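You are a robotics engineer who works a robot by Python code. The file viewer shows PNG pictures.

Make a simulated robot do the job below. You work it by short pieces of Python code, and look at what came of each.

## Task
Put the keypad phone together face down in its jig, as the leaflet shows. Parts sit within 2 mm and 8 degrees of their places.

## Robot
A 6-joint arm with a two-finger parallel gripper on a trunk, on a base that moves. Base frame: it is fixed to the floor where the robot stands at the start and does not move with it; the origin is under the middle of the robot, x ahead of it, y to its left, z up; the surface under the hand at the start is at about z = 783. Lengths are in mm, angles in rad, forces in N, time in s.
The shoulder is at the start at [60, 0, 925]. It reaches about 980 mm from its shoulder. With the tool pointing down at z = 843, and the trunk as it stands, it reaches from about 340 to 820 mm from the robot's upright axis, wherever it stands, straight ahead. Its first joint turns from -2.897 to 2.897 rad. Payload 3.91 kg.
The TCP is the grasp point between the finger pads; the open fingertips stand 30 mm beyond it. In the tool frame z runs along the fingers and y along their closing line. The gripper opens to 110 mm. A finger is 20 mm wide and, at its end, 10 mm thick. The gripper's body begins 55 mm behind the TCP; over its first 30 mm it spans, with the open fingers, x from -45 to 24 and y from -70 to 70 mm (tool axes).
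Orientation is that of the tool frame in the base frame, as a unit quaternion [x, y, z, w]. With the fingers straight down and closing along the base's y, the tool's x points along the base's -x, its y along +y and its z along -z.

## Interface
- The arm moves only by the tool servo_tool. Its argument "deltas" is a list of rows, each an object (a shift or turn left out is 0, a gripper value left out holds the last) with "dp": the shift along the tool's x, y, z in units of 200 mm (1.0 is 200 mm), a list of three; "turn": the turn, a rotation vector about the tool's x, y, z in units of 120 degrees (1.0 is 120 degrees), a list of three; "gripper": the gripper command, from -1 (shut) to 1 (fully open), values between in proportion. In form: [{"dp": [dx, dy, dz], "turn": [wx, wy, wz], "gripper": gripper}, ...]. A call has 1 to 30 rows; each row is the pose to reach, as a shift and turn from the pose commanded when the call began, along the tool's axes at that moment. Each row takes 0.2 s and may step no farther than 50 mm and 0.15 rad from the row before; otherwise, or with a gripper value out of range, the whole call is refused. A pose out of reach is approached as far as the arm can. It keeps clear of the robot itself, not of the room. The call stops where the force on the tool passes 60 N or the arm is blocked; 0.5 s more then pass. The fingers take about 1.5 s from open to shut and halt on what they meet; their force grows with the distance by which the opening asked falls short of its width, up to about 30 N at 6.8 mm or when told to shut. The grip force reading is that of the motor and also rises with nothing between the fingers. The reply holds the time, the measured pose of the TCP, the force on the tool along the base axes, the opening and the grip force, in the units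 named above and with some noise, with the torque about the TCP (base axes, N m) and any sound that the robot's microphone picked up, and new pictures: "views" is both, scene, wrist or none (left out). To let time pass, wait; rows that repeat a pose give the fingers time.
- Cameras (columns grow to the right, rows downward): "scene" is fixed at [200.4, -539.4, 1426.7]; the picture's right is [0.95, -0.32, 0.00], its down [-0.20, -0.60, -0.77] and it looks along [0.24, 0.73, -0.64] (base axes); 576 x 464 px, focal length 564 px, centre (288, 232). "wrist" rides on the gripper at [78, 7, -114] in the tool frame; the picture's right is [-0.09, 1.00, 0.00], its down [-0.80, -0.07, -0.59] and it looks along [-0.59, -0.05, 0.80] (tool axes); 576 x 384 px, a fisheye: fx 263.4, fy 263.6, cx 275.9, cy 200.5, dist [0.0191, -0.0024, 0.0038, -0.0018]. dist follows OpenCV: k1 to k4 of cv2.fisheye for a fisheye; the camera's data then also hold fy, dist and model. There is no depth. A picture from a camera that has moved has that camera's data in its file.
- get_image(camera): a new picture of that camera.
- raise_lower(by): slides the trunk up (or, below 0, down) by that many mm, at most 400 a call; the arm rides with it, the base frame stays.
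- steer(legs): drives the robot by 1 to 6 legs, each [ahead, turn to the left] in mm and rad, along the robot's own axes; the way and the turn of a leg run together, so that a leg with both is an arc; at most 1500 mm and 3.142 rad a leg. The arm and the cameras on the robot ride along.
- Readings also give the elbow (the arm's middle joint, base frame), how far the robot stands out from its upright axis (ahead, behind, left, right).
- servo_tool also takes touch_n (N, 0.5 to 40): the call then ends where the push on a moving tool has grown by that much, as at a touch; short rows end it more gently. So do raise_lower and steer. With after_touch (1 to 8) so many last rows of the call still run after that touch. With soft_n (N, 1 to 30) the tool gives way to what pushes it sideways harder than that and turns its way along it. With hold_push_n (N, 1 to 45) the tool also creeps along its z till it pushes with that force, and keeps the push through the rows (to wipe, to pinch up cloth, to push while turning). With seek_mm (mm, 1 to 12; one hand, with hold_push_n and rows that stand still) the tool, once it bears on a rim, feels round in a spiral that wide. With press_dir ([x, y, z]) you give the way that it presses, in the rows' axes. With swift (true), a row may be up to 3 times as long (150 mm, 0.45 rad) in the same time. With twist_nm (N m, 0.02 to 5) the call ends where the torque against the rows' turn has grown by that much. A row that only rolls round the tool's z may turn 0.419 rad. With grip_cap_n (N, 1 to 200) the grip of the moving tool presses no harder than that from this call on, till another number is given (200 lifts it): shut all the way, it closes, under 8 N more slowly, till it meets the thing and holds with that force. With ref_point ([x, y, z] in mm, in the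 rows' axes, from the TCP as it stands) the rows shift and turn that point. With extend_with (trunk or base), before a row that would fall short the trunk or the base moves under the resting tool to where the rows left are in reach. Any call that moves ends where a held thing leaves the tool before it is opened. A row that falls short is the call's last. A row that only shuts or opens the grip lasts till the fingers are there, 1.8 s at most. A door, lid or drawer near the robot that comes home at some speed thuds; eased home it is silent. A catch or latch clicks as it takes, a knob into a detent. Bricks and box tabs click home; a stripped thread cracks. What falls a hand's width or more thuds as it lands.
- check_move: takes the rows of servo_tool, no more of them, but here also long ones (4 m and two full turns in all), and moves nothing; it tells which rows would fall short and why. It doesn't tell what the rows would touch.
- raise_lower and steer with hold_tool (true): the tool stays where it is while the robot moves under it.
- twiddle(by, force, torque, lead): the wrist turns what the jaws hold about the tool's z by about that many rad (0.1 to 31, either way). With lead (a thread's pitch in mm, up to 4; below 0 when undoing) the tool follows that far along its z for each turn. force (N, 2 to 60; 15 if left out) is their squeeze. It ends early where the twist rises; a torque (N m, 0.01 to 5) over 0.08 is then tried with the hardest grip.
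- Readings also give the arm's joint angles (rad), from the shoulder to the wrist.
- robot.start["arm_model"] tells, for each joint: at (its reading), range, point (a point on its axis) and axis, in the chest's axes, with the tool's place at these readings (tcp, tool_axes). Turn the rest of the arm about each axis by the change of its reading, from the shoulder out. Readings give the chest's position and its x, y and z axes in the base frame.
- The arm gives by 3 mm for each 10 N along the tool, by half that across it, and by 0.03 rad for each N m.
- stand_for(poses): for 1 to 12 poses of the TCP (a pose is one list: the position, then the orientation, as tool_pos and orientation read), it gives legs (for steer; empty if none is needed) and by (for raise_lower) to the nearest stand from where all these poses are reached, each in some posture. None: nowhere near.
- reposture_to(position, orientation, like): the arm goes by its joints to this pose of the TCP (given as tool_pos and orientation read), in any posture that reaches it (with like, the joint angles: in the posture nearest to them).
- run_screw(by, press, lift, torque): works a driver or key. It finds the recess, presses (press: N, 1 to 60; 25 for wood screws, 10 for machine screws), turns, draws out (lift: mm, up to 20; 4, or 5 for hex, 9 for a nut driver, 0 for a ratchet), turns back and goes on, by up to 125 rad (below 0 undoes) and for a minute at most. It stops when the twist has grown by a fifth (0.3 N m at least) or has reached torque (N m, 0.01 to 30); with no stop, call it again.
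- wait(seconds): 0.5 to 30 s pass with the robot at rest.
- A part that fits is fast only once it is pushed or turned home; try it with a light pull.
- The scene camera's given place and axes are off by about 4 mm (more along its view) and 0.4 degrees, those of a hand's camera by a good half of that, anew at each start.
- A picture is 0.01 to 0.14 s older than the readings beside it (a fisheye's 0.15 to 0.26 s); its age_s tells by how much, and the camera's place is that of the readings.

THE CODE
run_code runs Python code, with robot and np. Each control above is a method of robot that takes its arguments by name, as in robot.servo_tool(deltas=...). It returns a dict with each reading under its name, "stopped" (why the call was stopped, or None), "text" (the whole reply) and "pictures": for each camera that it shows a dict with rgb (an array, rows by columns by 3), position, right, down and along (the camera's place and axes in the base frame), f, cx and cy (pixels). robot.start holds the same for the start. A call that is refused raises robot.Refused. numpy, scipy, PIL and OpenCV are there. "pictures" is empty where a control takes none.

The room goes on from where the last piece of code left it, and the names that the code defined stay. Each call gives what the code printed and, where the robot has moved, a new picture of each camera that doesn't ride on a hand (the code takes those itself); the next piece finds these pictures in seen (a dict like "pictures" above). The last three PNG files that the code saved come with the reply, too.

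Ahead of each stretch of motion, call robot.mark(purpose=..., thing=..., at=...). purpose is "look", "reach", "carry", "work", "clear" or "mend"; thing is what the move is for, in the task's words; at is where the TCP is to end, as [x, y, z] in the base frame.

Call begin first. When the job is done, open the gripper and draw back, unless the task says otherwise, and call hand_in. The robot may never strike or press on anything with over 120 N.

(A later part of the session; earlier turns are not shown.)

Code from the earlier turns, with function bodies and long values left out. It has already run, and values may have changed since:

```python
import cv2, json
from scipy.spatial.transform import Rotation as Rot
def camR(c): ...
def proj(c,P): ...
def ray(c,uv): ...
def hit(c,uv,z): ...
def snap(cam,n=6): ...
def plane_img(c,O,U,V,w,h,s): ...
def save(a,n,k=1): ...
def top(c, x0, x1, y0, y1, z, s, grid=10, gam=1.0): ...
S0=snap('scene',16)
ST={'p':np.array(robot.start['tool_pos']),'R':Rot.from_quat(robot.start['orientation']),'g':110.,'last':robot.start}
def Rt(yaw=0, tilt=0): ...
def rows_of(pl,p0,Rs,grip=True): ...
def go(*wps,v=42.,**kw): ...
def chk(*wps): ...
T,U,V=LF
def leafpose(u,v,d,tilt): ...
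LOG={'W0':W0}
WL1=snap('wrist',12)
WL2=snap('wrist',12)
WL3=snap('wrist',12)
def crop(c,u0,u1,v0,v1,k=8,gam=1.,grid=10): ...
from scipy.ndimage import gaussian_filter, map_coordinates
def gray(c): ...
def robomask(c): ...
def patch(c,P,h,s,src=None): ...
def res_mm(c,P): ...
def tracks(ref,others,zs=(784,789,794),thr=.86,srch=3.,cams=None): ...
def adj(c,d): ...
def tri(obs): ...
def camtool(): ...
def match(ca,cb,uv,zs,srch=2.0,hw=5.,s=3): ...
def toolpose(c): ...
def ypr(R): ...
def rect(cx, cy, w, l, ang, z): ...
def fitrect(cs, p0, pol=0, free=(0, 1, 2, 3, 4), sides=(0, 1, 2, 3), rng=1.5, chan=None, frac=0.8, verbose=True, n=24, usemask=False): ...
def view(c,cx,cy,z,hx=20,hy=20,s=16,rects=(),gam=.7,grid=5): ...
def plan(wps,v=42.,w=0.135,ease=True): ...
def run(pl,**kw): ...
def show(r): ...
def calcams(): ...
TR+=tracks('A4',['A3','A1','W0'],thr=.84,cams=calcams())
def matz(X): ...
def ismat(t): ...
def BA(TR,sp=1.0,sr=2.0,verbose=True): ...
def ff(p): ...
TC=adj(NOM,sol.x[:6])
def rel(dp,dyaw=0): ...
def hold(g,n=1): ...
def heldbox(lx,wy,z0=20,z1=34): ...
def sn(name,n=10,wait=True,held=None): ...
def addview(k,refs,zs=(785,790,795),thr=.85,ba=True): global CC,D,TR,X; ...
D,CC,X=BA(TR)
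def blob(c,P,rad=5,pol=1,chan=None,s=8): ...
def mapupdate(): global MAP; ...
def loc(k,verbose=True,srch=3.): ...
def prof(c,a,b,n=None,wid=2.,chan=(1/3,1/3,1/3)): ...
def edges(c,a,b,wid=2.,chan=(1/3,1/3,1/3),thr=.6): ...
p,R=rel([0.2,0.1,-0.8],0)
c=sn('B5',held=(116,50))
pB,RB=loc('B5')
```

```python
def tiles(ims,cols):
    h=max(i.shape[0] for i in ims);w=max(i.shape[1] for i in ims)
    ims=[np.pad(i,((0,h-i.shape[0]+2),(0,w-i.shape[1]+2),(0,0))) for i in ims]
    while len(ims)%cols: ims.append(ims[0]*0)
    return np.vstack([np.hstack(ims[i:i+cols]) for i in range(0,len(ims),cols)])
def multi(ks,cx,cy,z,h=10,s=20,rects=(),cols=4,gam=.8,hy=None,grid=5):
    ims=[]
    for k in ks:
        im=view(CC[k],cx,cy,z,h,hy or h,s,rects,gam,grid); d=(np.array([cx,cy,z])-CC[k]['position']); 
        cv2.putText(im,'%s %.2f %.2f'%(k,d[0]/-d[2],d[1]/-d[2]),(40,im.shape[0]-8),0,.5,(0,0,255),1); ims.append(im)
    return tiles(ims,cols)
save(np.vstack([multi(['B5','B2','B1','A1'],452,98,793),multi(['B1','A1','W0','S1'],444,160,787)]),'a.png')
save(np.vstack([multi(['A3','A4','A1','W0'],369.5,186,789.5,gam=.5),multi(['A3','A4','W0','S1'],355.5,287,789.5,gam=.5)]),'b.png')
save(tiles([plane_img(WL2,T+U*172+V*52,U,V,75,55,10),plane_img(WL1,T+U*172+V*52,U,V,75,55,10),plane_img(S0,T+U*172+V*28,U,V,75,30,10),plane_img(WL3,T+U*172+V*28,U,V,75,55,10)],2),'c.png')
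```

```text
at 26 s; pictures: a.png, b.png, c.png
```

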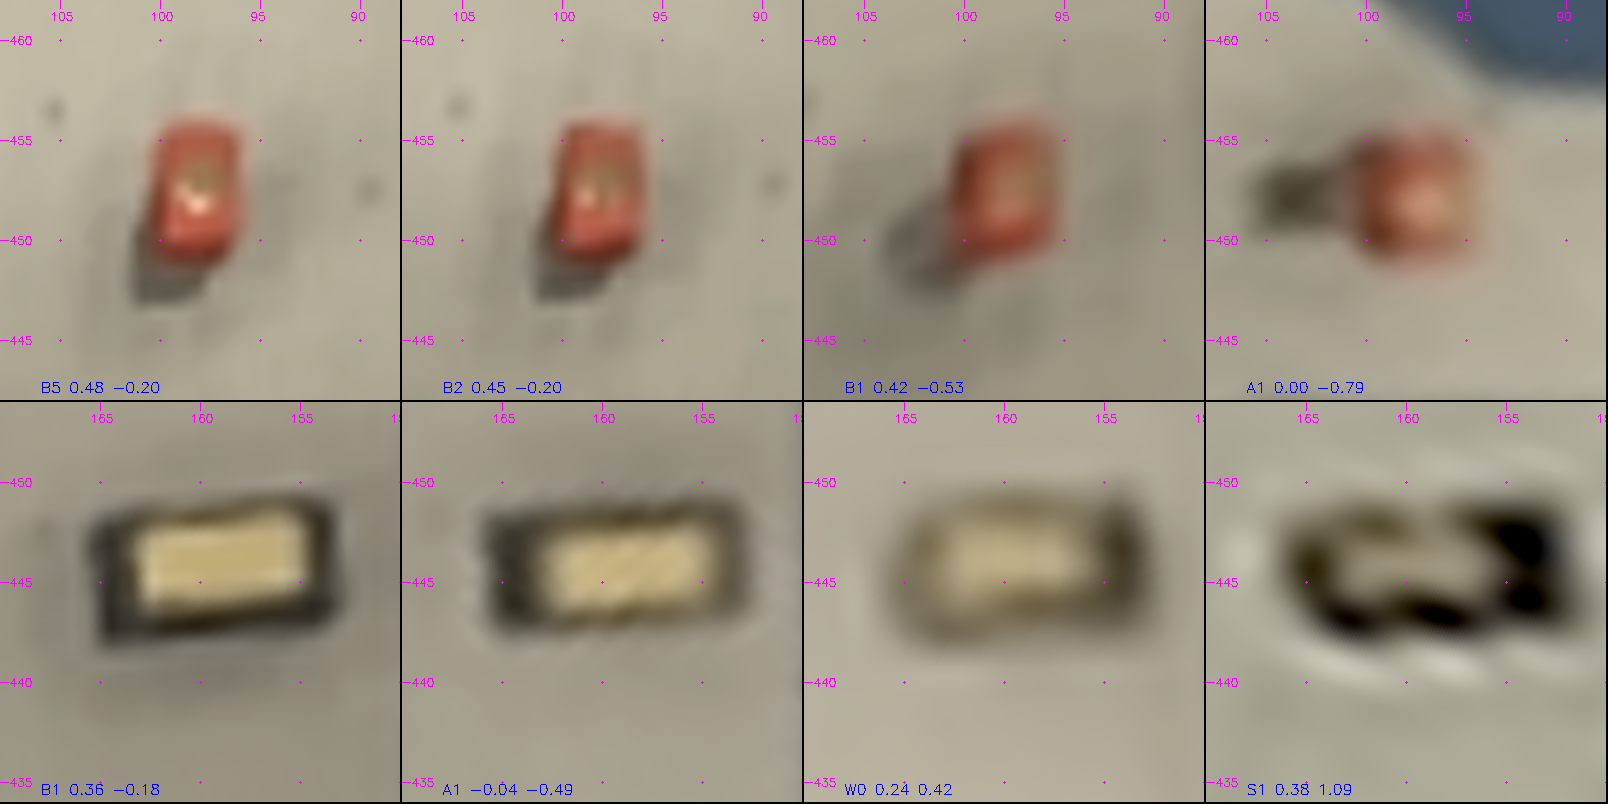

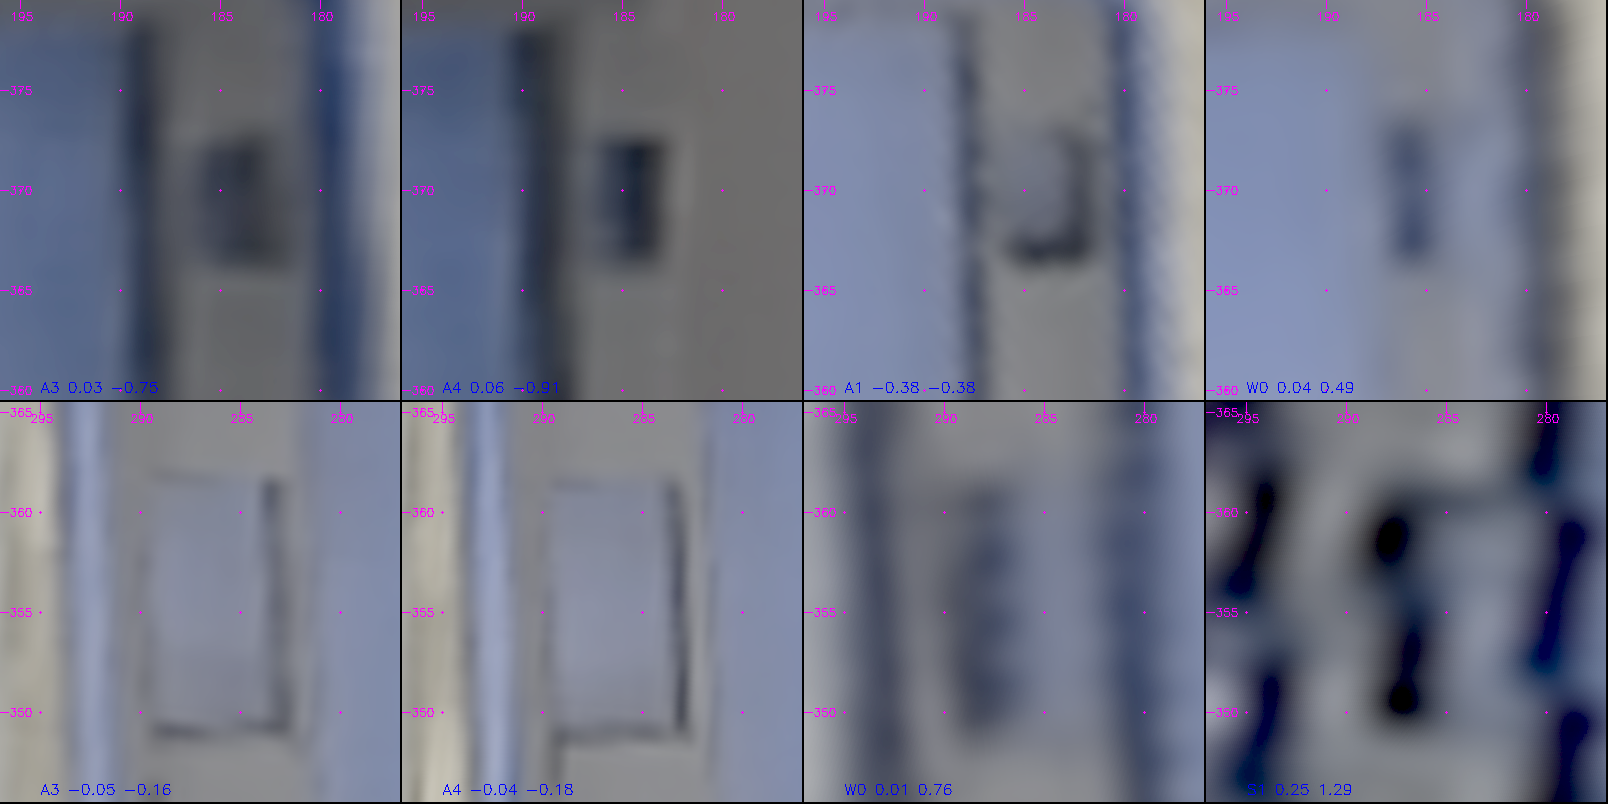

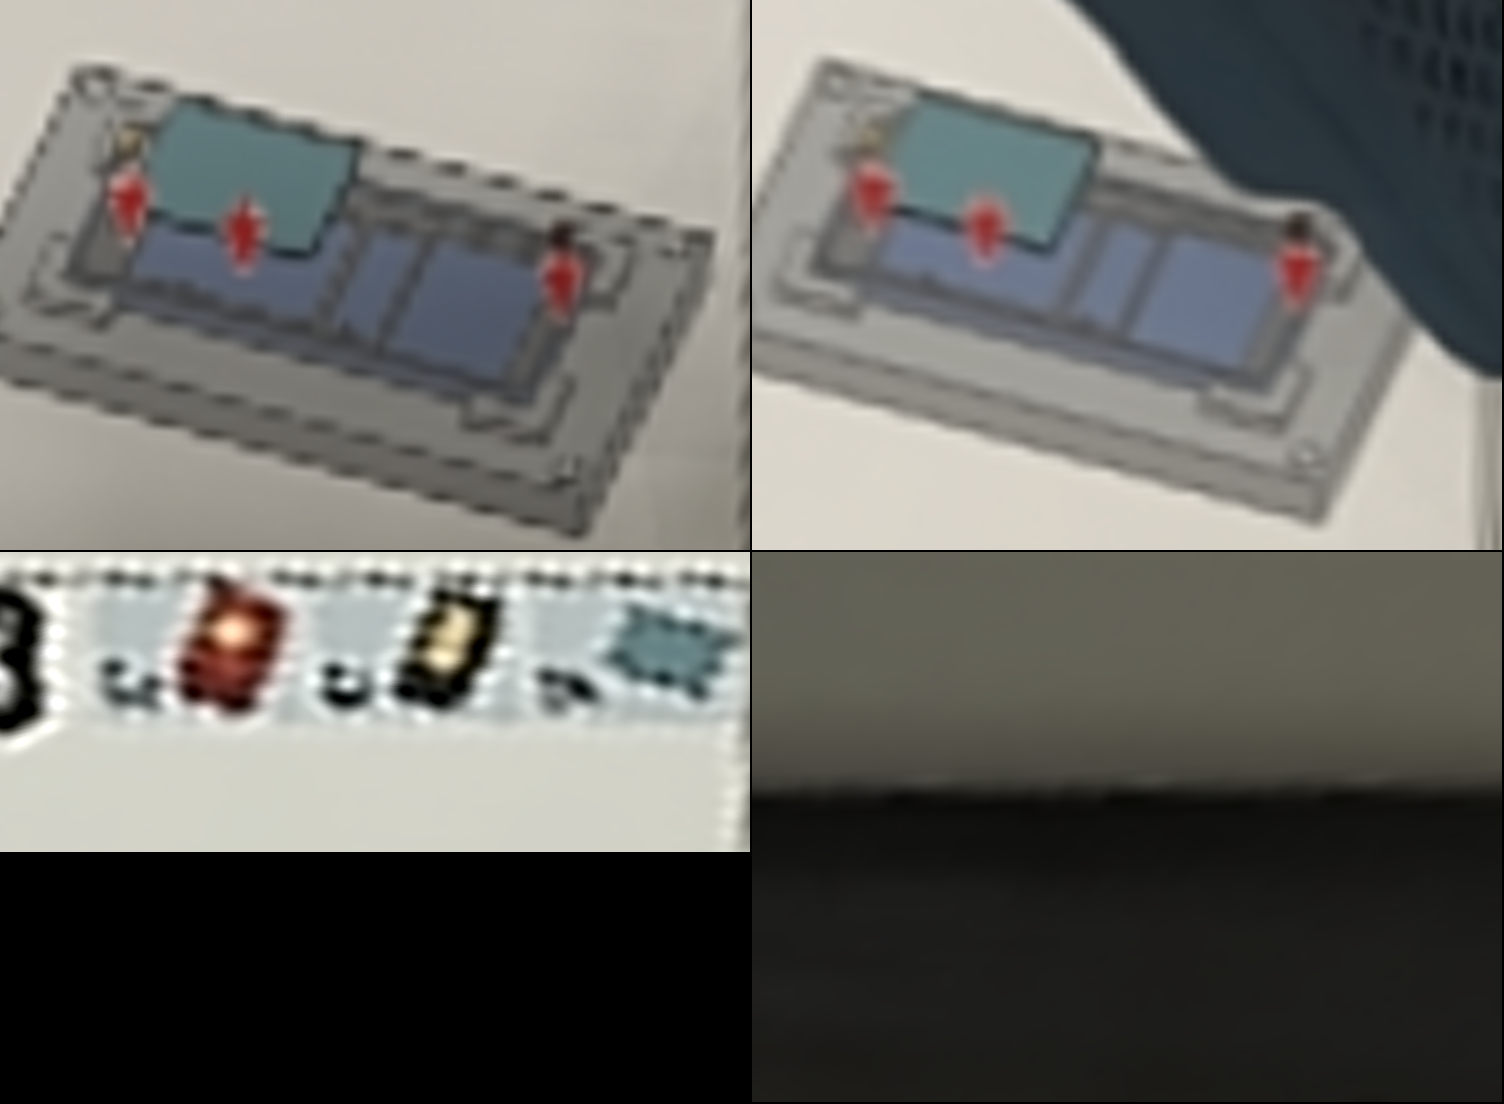

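```python
OFF={'d':None}
def setoff(k):
    p,R=toolpose(CC[k]); cp,cR=LOG[k]['cmd']; OFF['d']=cp-p; OFF['r']=cR*R.inv()
def cmdfor(p,yaw,tilt=0): return np.array(p,float)+OFF['d'],Rt(yaw,tilt)
setoff('B3'); print(OFF['d'])
robot.mark(purpose='clear',thing='front shell',at=[378,50,845])
run(hold(60),grip_cap_n=15)
go((ST['p']+[0,0,10],None,60,10),([385,50,848],None,60,12))
c=sn('B6'); addview('B6',['B2','B1','A1','W0'],zs=(785,790,795,800))
robot.mark(purpose='reach',thing='microphone',at=[452,98,822])
go(([430,84,846],None,14),(*cmdfor([452.2,98.2,833],-90),14,14),v=30)
c=sn('C1'); addview('C1',['B6','B2','B1','A1','W0'])
save(view(CC['B6'],375,53,800.8,32,66,12),'a.png')
save(c['rgb'][::-1,::-1],'b.png',2)
```

```text
[-0.70706137  1.38231963 -3.35561636]
t 26.9 pos [376.8, 53.0, 827.3] ypr [-89.84, 0.08, -0.08] cmd [374.3  52.9 826.3] F [-0.2, -0.9, -0.4] T [0.01, 0.01, -0.01] gap 60.3 gf 0.0
   > mean force: [-0.29, -0.74, -1.01]
t 27.9 pos [386.7, 50.0, 848.6] ypr [-89.84, 0.08, -0.24] cmd [385.  50. 848.] F [0.2, 0.3, -0.2] T [0.01, 0.0, 0.02] gap 60.3 gf 0.1
  mean F [-0.35, 0.19, 0.05] pos [386.7, 50.1, 848.5] gap 60.3 gf 0.1 []
mount [-0.94  1.74  1.74  1.49  3.44 -3.15] median px 0.066 mat pts 14 tracks 332
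  B6 61 [-0.07  0.78 -0.23  0.1   0.5   0.39]
B6 true [386.5   48.37 850.57] [-89.67   0.14  -0.01] read [386.7  50.1 848.5] cmd [385.  50. 848.] [-89.65   0.     0.  ]
t 30.1 pos [454.0, 99.9, 831.0] ypr [-89.76, -0.08, 0.08] cmd [451.5  99.6 829.6] F [0.8, 0.0, -0.3] T [0.0, -0.01, 0.02] gap 25.4 gf 0.1
  mean F [-0.19, -0.06, -0.3] pos [454.0, 99.8, 830.5] gap 15.3 gf 0.0 []
mount [-1.14  1.73  1.6   1.23  3.94 -3.02] median px 0.064 mat pts 19 tracks 382
  C1 50 [-0.76  0.18 -0.44 -0.94  0.04 -0.54]
C1 true [452.96  99.08 832.33] [-89.67  -0.05   0.04] read [454.   99.8 830.5] cmd [451.49  99.58 829.64] [-90.   0.   0.]
at 31 s; pictures: scene, a.png, b.png
```

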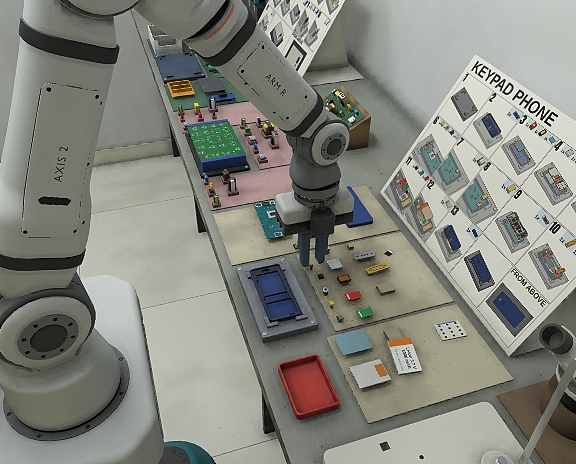

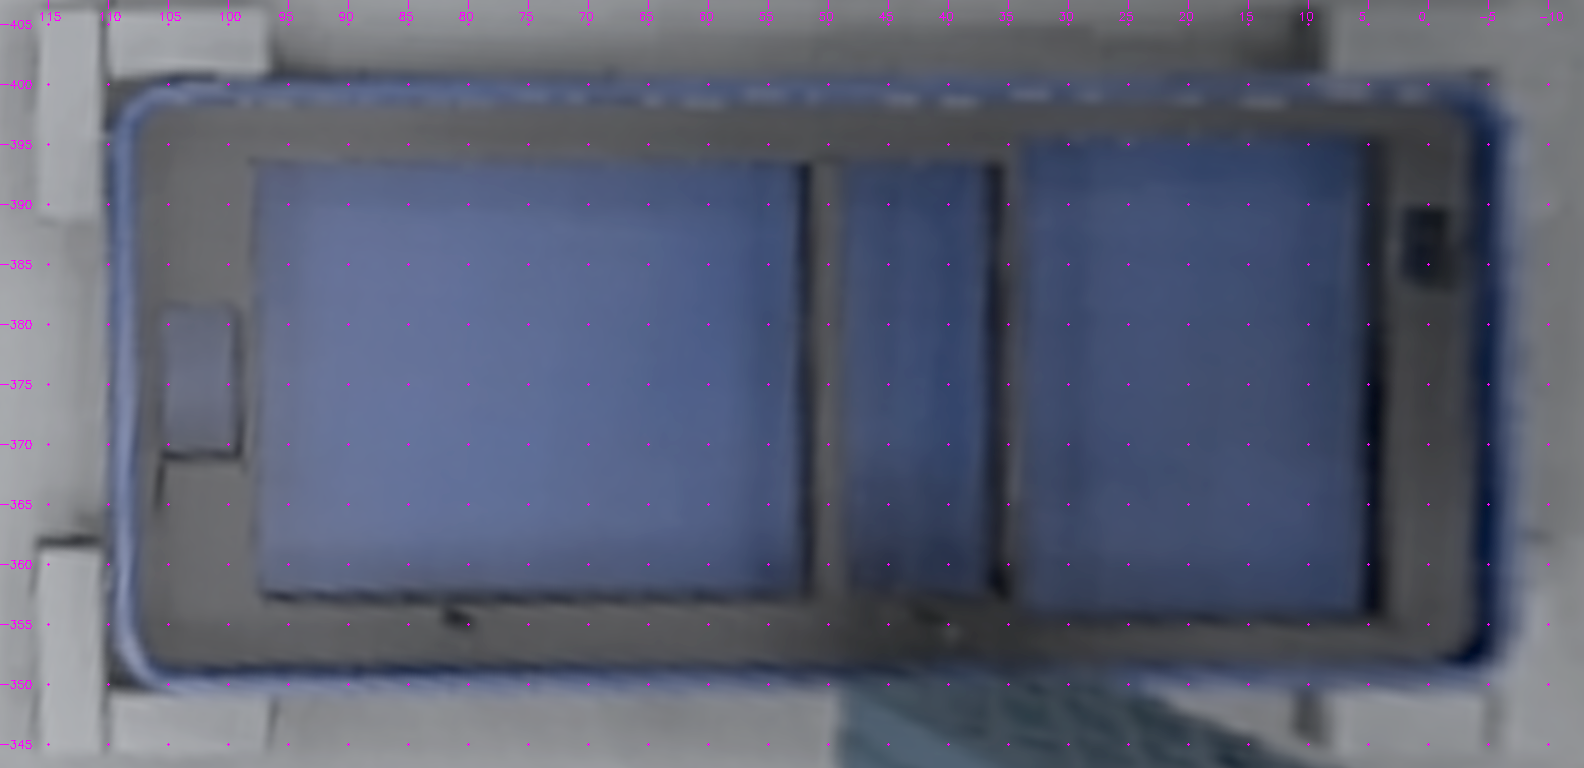

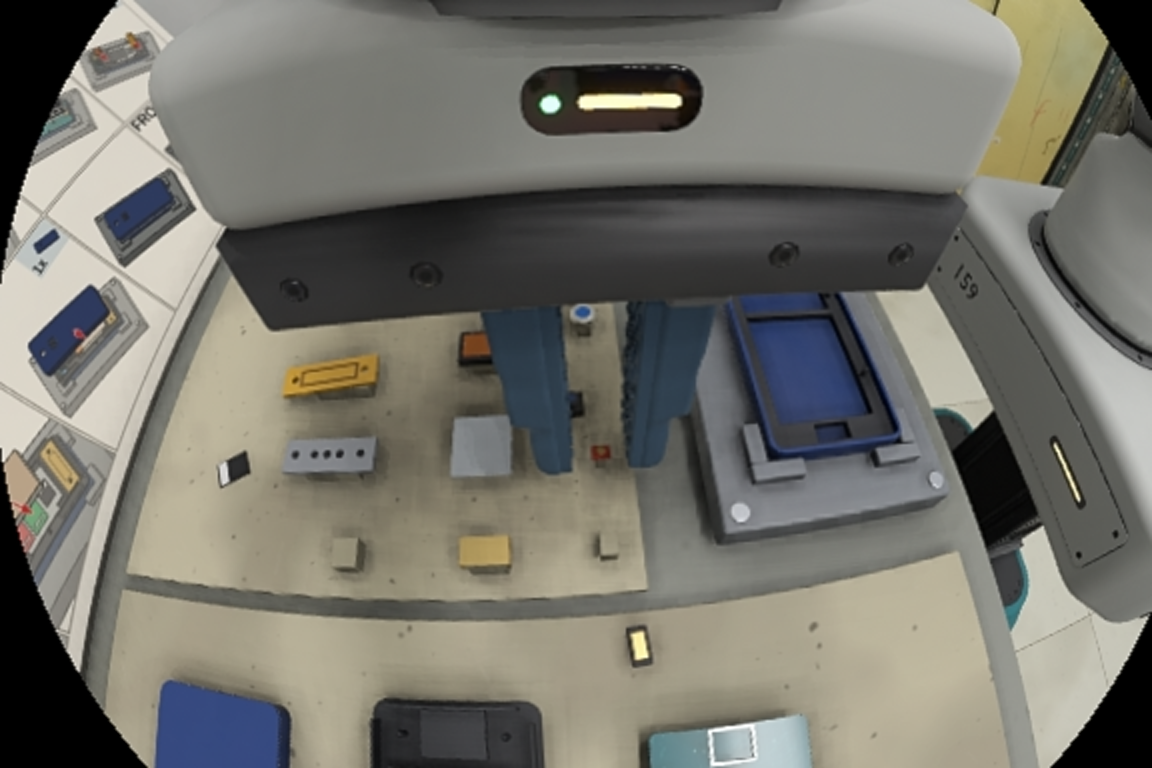

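```python
c=sn('C2'); mapupdate(); pC,RC=loc('C2')
for k in('B6','C2'):
    print(k,CC[k]['position'].round(1))
    print(' win +x',edges(CC[k],[389,75,800.8],[403,75,800.8],8,(-1,0,1),.3))
    print(' win -x',edges(CC[k],[346,90,800.8],[363,90,800.8],4,(-1,0,1),.3))
    print(' lum +x',edges(CC[k],[389,75,800.8],[405,75,800.8],8,thr=.3))
    print(' lum -x',edges(CC[k],[344,90,800.8],[363,90,800.8],4,thr=.3))
    print(' lum y',edges(CC[k],[375,92,800.8],[375,113,800.8],4,thr=.3))
    print(' lum y',edges(CC[k],[375,44,800.8],[375,56,800.8],8,thr=.3))
save(np.vstack([multi(['C2','B5','B6','A1'],452,98,794,h=8,s=25),multi(['C2','B6','B6','C2'],375,100,800.8,h=16,s=12.5)]),'a.png')
save(crop(c,240,320,130,200,14,.7),'b.png')
print(proj(TC,[[10,-7.7,30],[10,7.7,30],[-10,-7.7,30],[-10,7.7,30]]))
```

```text
mean F [-0.03, 0.22, 0.23] pos [454.2, 99.8, 831.1] gap 14.1 gf 0.0 []
map 276
C2 n 81 med 0.13 d [-0.7 -0.2  0.2 -1.1 -0.7 -1.1] TRUE [453.08  99.08 832.15] [-89.67  -0.05  -0.02] read [454.2  99.8 831.1] cmd [451.49  99.58 829.64]
B6 [391.9 124.5 962.9]
 win +x [(393.4, -2.1), (398.5, 2.4), (400.4, -2.4)]
 win -x [(349.2, 2.1), (351.2, -2.1), (357.6, 1.6), (361.9, 0.3)]
 lum +x [(389.5, -0.6), (392.8, -0.7), (394.9, -0.4), (398.6, 0.8), (400.0, -1.2), (401.2, 1.3), (402.6, 1.2), (403.9, 1.3)]
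 lum -x [(344.4, -0.7), (346.3, -0.3), (350.5, -6.2), (351.8, 2.5), (355.3, 0.6), (356.5, -2.8), (357.8, 3.9), (361.5, 0.6)]
 lum y [(93.9, -0.4), (97.0, -1.5), (98.6, -2.9), (99.7, 2.9), (105.2, -2.0), (106.3, 0.5), (107.9, 4.6), (109.1, -4.1), (110.1, 4.7), (112.6, 0.9)]
 lum y [(48.4, -0.4), (49.5, 0.5), (51.0, -2.5), (52.6, 2.8)]
C2 [458.6 175.4 944.2]
 win +x [(393.5, -2.1), (396.9, 2.0), (399.2, -1.5)]
 win -x [(347.2, 1.6), (350.0, -1.3), (359.0, 1.5)]
 lum +x [(393.1, -0.5), (397.0, 1.0), (398.6, -2.8), (401.8, 1.1), (404.4, 1.3)]
 lum -x [(348.9, -4.4), (351.5, 3.4), (352.9, -0.5), (356.9, -3.3), (359.0, 3.2), (362.5, 0.5)]
 lum y [(96.8, -0.6), (98.9, -4.7), (100.5, 2.6), (106.1, 2.4), (108.1, -2.9), (111.6, 4.4)]
 lum y [(51.2, -3.2), (53.6, 2.4)]
Traceback (most recent call last):
  File "code30", line 11, in <module>
    save(np.vstack([multi(['C2','B5','B6','A1'],452,98,794,h=8,s=25),multi(['C2','B6','B6','C2'],375,100,800.8,h=16,s=12.5)]),'a.png')
                    ~~~~~^^^^^^^^^^^^^^^^^^^^^^^^^^^^^^^^^^^^^^^^^^^
  File "code28", line 10, in multi
    im=view(CC[k],cx,cy,z,h,hy or h,s,rects,gam,grid); d=(np.array([cx,cy,z])-CC[k]['position']);
            ~~^^^
KeyError: 'B5'
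at 31 s; pictures: scene
```

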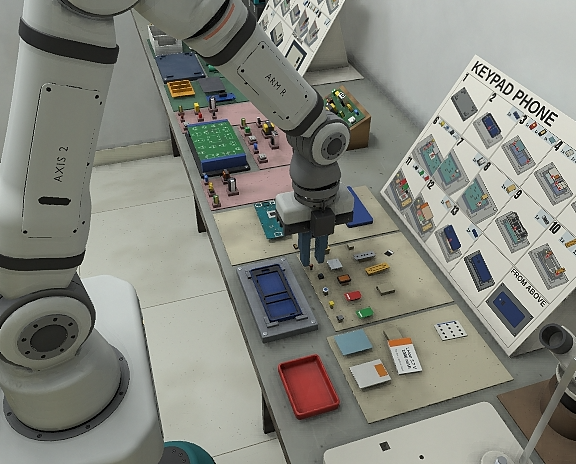

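```python
def addview(k,refs,zs=(785,790,795),thr=.85,ba=True):
    global TR,D,CC,X
    TR+=tracks(k,refs,zs=zs,thr=thr,cams=calcams())
    if ba:
        D,C2_,X=BA(TR,verbose=[k]); CC.update(C2_); mapupdate(); p,R=toolpose(CC[k]); print(k,'TRUE',p.round(2),ypr(R).round(2),'read',LOG[k]['tp'],'cmd',LOG[k]['cmd'][0].round(2),ypr(LOG[k]['cmd'][1]).round(2)); return p,R
loc('B5')
save(np.vstack([multi(['C2','B5','B6','A1'],452,98,794,h=8,s=25),multi(['C2','B6','B6','C2'],375,100,800.8,h=16,s=12.5)]),'a.png')
save(crop(c,240,320,130,200,14,.7),'b.png')
print(proj(TC,[[10,-7.7,30],[10,7.7,30],[-10,-7.7,30],[-10,7.7,30]]))
red=(1,-1,0)
for k in('C2','B5','B6','B1','A1'):
    print(k,'x',edges(CC[k],[446,98,794],[459,98,794],1,red,.8),'y',edges(CC[k],[452.3,92,794],[452.3,106,794],1,red,.8))
    print('   lum x',edges(CC[k],[444,99,794],[459,99,794],.7,thr=.8),'y',edges(CC[k],[451.3,92,794],[451.3,108,794],.7,thr=.8))
```

```text
B5 n 72 med 0.1 d [ 0.5 -0.   0.1 -0.7 -0.4  0.4] TRUE [375.35  51.3  828.17] [-89.67   0.15  -0.01] read [375.   52.3 826.3] cmd [374.3   52.86 826.3 ]
[[262.32377671 149.07548606]
 [288.25209788 147.1009331 ]
 [265.80978847 177.63304526]
 [290.13789637 175.89521044]]
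C2 x [(448.9, 2.1), (450.9, -1.2), (452.9, 1.2), (455.0, -1.9)] y [(95.9, 1.1), (98.9, 1.0), (101.0, -1.9)]
   lum x [(447.6, 0.8), (449.1, -4.9), (450.4, 1.8), (452.7, -0.9), (455.0, 3.6), (457.2, 0.8)] y [(96.4, -3.6), (97.5, 1.7), (99.3, -2.2), (100.8, 1.8), (104.3, 3.7)]
B5 x [(448.9, 4.2), (451.3, -3.4), (453.5, 2.8), (455.4, -4.3)] y [(96.1, 3.7), (97.6, -1.5), (99.0, 2.2), (100.6, -4.1)]
   lum x [(446.4, -6.0), (448.3, -2.2), (449.5, 5.6), (451.0, 5.3), (452.0, -4.5), (455.4, 5.1)] y [(93.6, -0.9), (96.3, -2.6), (97.9, 5.4), (98.9, -4.1), (99.9, -6.7), (101.0, 7.7), (103.7, 0.9)]
B6 x [(448.8, 3.8), (451.1, -2.5), (453.3, 2.1), (455.3, -3.5)] y [(96.0, 2.8), (99.0, 1.5), (100.8, -3.3)]
   lum x [(447.4, -5.9), (448.5, -1.8), (449.4, 3.6), (450.7, 6.0), (451.6, -3.2), (453.1, -1.5), (453.7, -1.4), (455.0, 5.8)] y [(93.2, -2.1), (96.2, -1.1), (97.9, 3.4), (99.5, -4.9), (100.9, 4.4), (104.0, 1.3)]
B1 x [(448.8, 2.9), (451.3, -1.5), (453.3, 0.8), (455.5, -2.3)] y [(95.9, 1.7), (98.5, 0.9), (101.1, -2.5)]
   lum x [(448.5, -4.0), (450.2, 3.0), (451.6, -0.8), (453.3, -1.2), (455.1, 3.8)] y [(96.0, -3.3), (97.6, 1.5), (99.7, -3.2), (101.5, 2.5), (103.3, 1.6), (107.4, 1.4)]
A1 x [(448.8, 1.8), (455.3, -2.2)] y [(96.2, 1.4), (101.3, -1.6)]
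   lum x [(449.1, -3.8), (451.0, 2.9), (452.7, -2.7), (455.2, 3.0)] y [(95.6, -1.8), (99.5, -4.1), (101.5, 2.4), (103.0, -1.4), (106.6, 3.6)]
at 31 s; pictures: a.png, b.png
```

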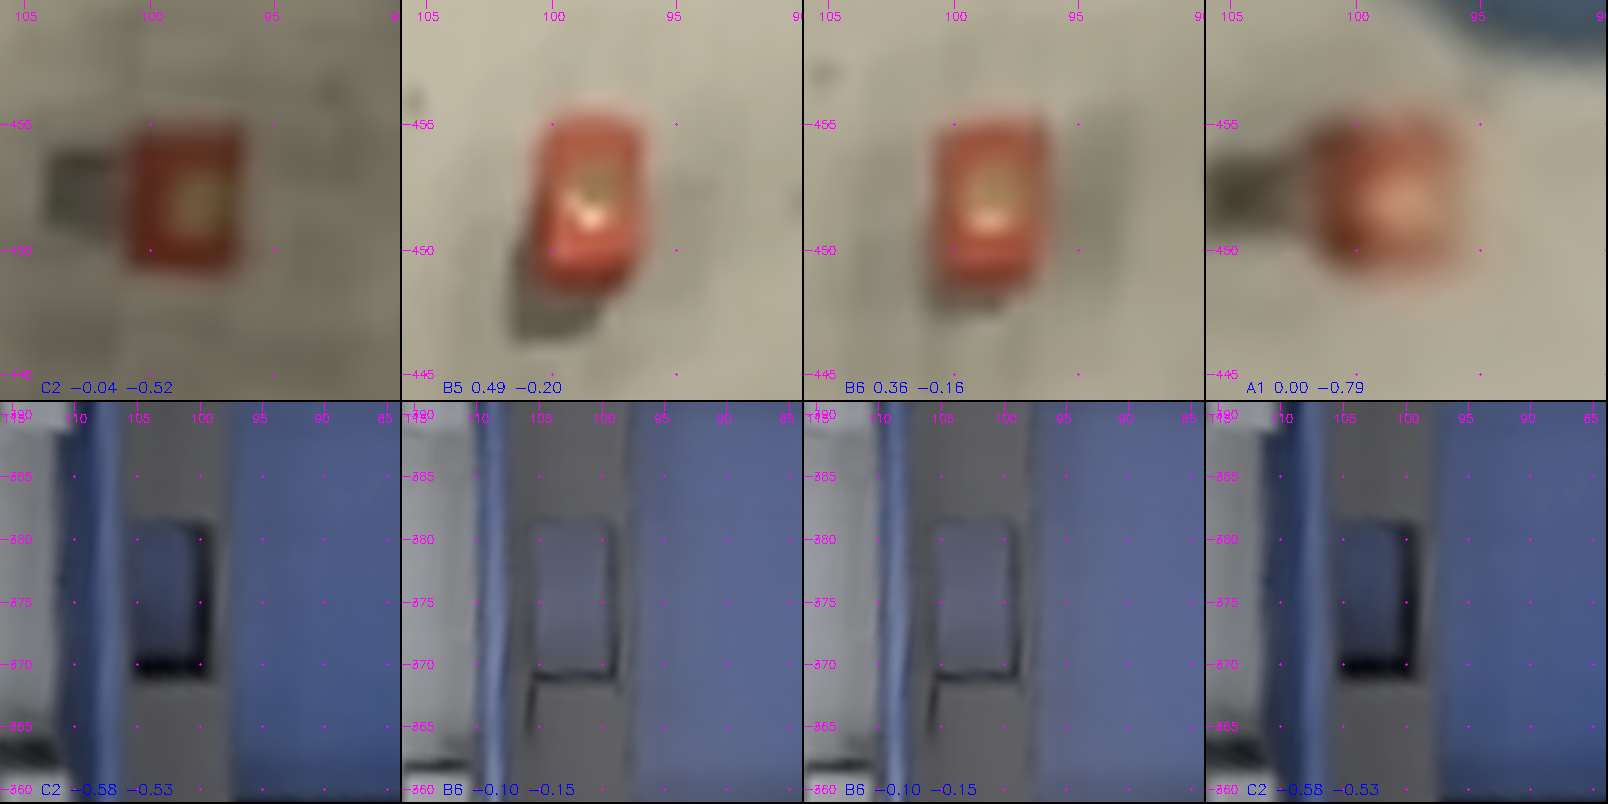

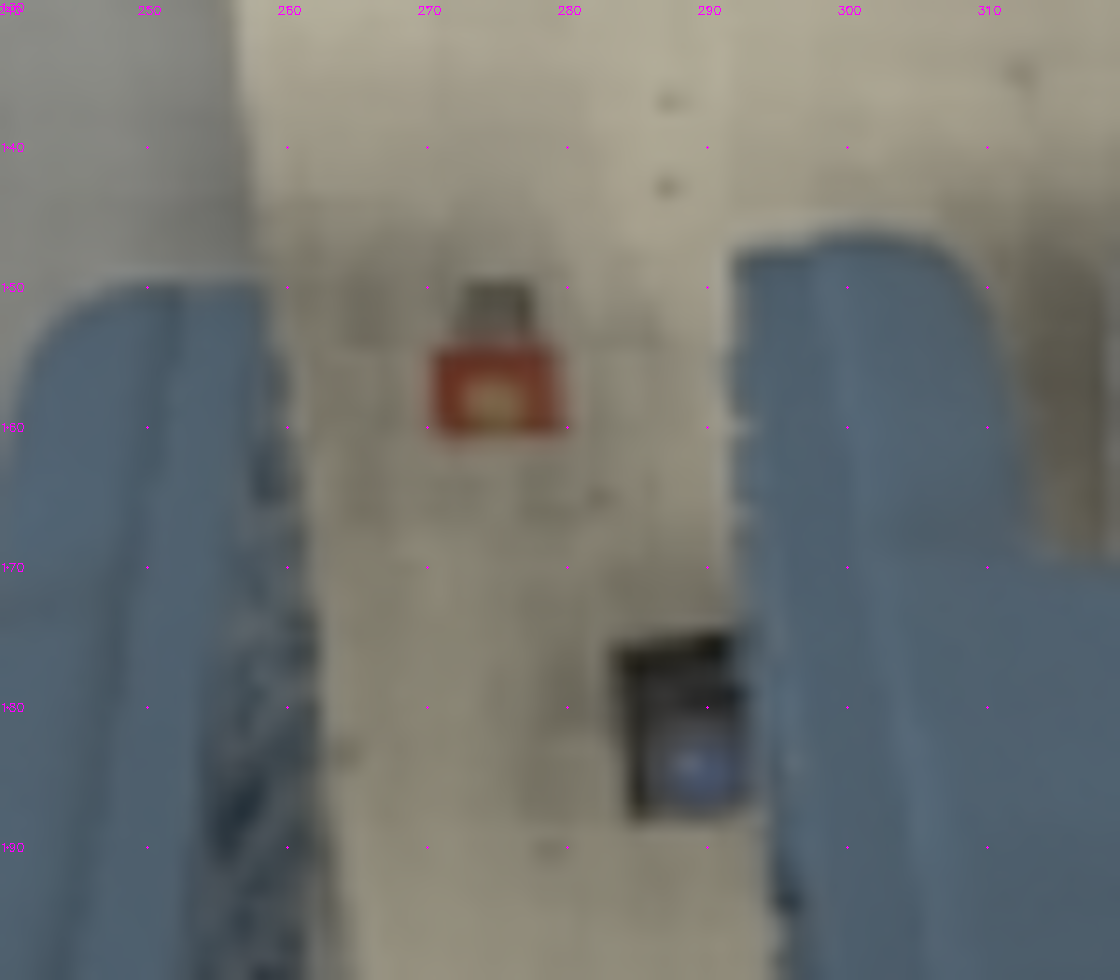

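```python
def moveto(k,p,yaw=None,v=4.,g=None,**kw):
    # relative move from the true pose of view k
    p0,R0_=toolpose(CC[k]); cp,cR=LOG[k]['cmd']
    R=cR if yaw is None else Rot.from_euler('z',yaw-ypr(R0_)[0],degrees=True)*cR
    return go((cp+np.array(p,float)-p0,R,g,v),**kw)
moveto('C2',[452.05,98.25,823.2],-90.5,v=4)
c=sn('C3'); pC,RC=loc('C3')
save(crop(c,240,320,130,200,14,.7),'b.png')
print(proj(TC,[[10,-7.9,30],[10,7.9,30],[-10,-7.9,30],[-10,7.9,30]]))
```

```text
t 32.3 pos [451.1, 98.0, 820.8] ypr [-90.81, 0.0, 0.0] cmd [450.5  98.8 820.7] F [-0.5, 0.0, 1.0] T [0.01, 0.0, -0.02] gap 14.1 gf 0.0
  mean F [-0.11, -0.3, -0.31] pos [451.1, 98.1, 820.9] gap 14.1 gf 0.1 []
C3 n 85 med 0.18 d [ 0.8 -0.3 -0.8 -1.3 -1.  -0.5] TRUE [451.25  97.61 823.62] [-90.7   -0.08  -0.06] read [451.1  98.1 820.9] cmd [450.46  98.75 820.7 ]
[[261.9890057  149.10306821]
 [288.58973292 147.07732535]
 [265.49540454 177.65633412]
 [290.4545325  175.87342949]]
at 33 s; pictures: scene, b.png
```

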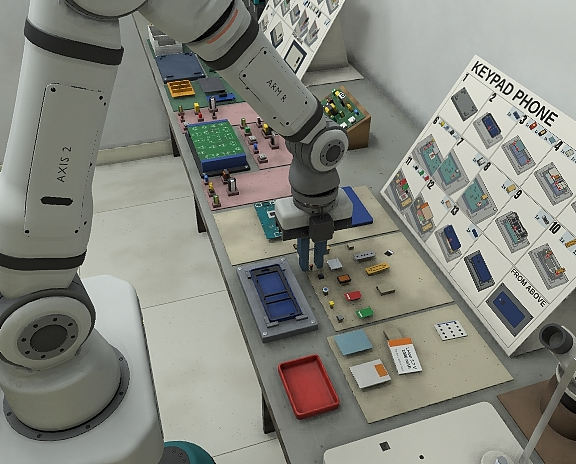

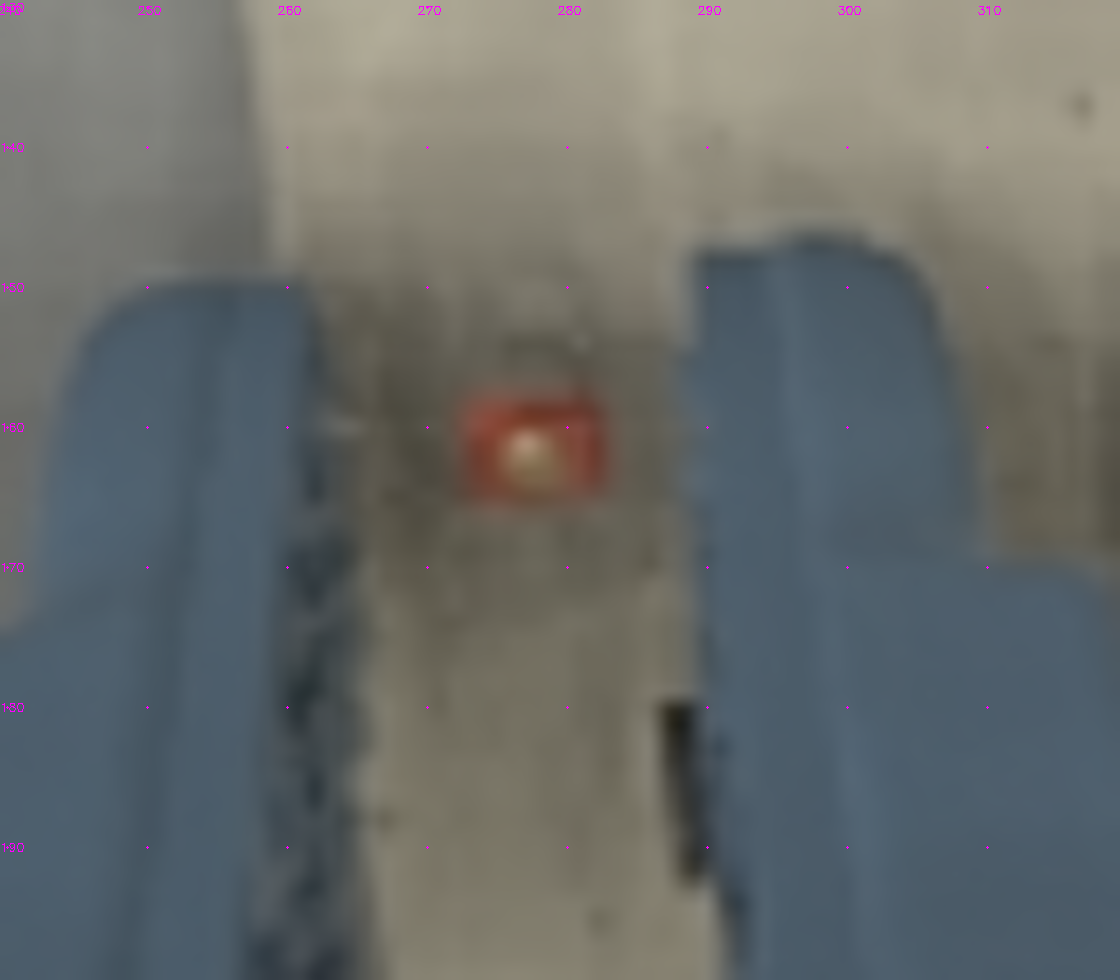

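```python
moveto('C3',[452.05,98.1,823.2],None)
c=sn('C4'); pC,RC=loc('C4')
```

```text
t 33.3 pos [453.4, 100.7, 820.4] ypr [-90.81, 0.0, 0.0] cmd [451.3  99.2 820.3] F [0.2, -1.7, -0.8] T [0.01, -0.01, -0.01] gap 14.1 gf 0.1
  mean F [-0.33, -0.11, 0.04] pos [453.4, 100.7, 820.4] gap 14.1 gf 0.0 []
C4 n 74 med 0.13 d [ 0.6 -1.4  0.4 -0.6  0.7 -1.8] TRUE [451.67  98.67 823.47] [-90.7   -0.09  -0.06] read [453.4 100.7 820.4] cmd [451.26  99.24 820.28]
at 34 s; pictures: scene
```

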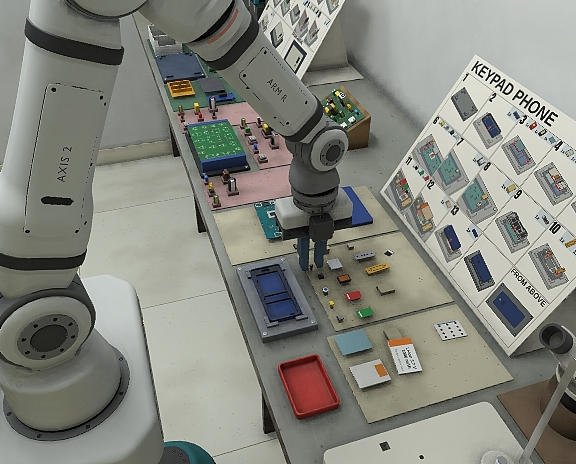

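```python
p,R=rel([0.3,0,-0.5])
r=run([(p,R,14),(p,R,0)],grip_cap_n=4)
c=sn('C5'); pC,RC=loc('C5')
save(crop(c,240,320,130,200,14,.7),'b.png')
```

```text
t 35.3 pos [452.5, 99.2, 821.2] ypr [-90.81, -0.08, 0.08] cmd [451.6  99.2 819.8] F [-0.1, 0.6, 0.5] T [-0.01, -0.02, -0.04] gap 5.6 gf 3.0
  mean F [-0.02, 0.12, 0.38] pos [452.5, 99.2, 821.2] gap 5.8 gf 4.1 []
C5 n 79 med 0.14 d [ 0.6  0.6 -0.3 -0.5  1.  -0.7] TRUE [452.28  98.56 822.95] [-90.7   -0.1   -0.05] read [452.5  99.2 821.2] cmd [451.56  99.24 819.78]
at 36 s; pictures: scene, b.png
```

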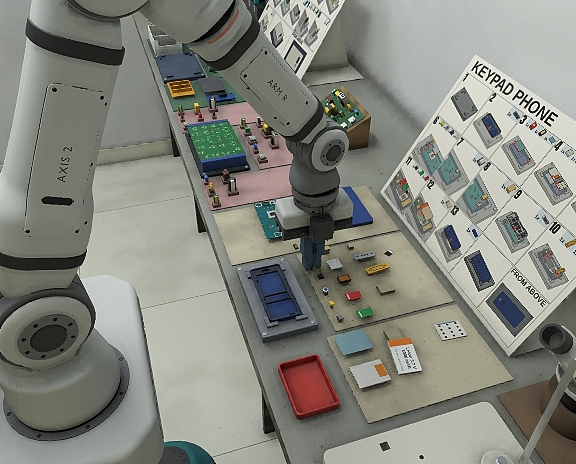

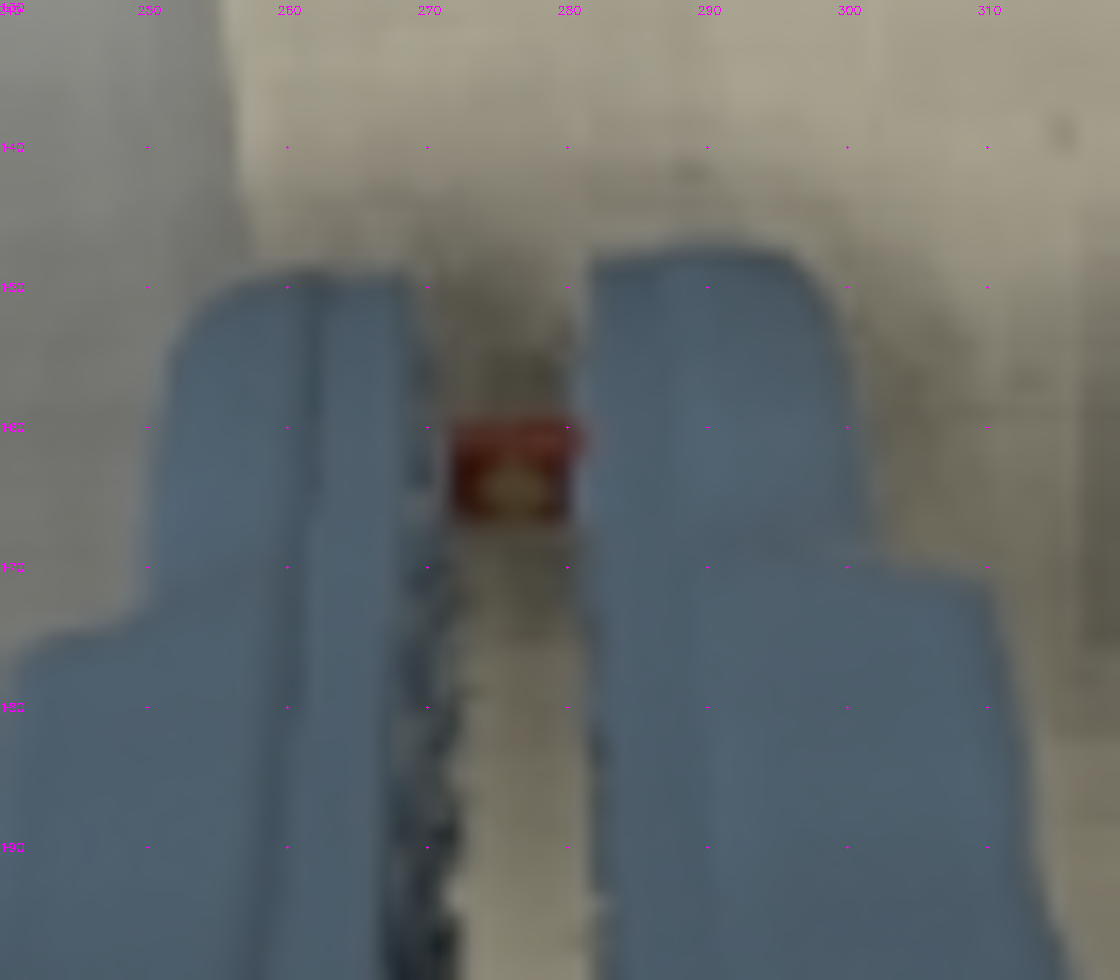

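```python
def toolcam(k):
    # view k as seen with the tool at the origin, straight down, yaw -90 (fingertips at z=-30)
    Rm=Rt(-90).as_matrix(); c=dict(LOG[k]); c['position']=Rm@TC['position']; c['right'],c['down'],c['along']=camR(TC)@Rm.T; return c
print('mic at C5: x',edges(CC['C5'],[446,99,794.3],[459,99,794.3],1,red,.8),'y',edges(CC['C5'],[452.3,92,794.3],[452.3,106,794.3],1.5,red,.8),edges(CC['C5'],[452.3,92,794.3],[452.3,106,794.3],1.5,thr=.8))
setoff('C5')
robot.mark(purpose='carry',thing='microphone',at=[386.3,0,833])
go((ST['p']+[0,0,8],None,None,8),([440,80,850],Rt(-90),None,25),(*cmdfor([386.3,0,856],-90),None,30))
c=sn('C6',held=(4,6)); addview('C6',['B6','C1','B2','W0'],zs=(785,790,795,800))
save(c['rgb'][::-1,::-1],'a.png',2)
save(np.vstack([multi(['C6','B6'],386,2,800.7,h=12,s=30,gam=.5,cols=2,grid=2),tiles([view(toolcam(k),0,0,-28.65,12,12,30,grid=2) for k in('C5','C6')],2)]),'b.png')
```

```text
mic at C5: x [(449.1, 1.5), (454.9, -1.8)] y [(99.4, 1.0), (101.5, -1.5)] [(96.4, -1.5), (98.8, -0.8), (101.5, 1.4), (104.9, 1.0)]
t 37.8 pos [386.3, -0.1, 852.4] ypr [-89.84, -0.16, 0.16] cmd [385.6   0.7 852.8] F [-0.4, -0.7, 0.0] T [-0.01, 0.01, -0.02] gap 5.8 gf 3.6
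  mean F [-0.07, 0.0, -0.09] pos [386.3, 0.1, 852.5] gap 5.8 gf 4.2 []
mount [-0.89  1.63  1.44  1.17  3.45 -2.65] median px 0.066 mat pts 32 tracks 429
  C6 47 [ 0.92 -0.07 -0.15 -0.24  1.72 -0.47]
map 310
C6 TRUE [386.99  -0.52 854.31] [-89.9   -0.03  -0.01] read [386.3   0.1 852.5] cmd [385.58   0.68 852.82] [-90.   0.   0.]
at 38 s; pictures: scene, a.png, b.png
```

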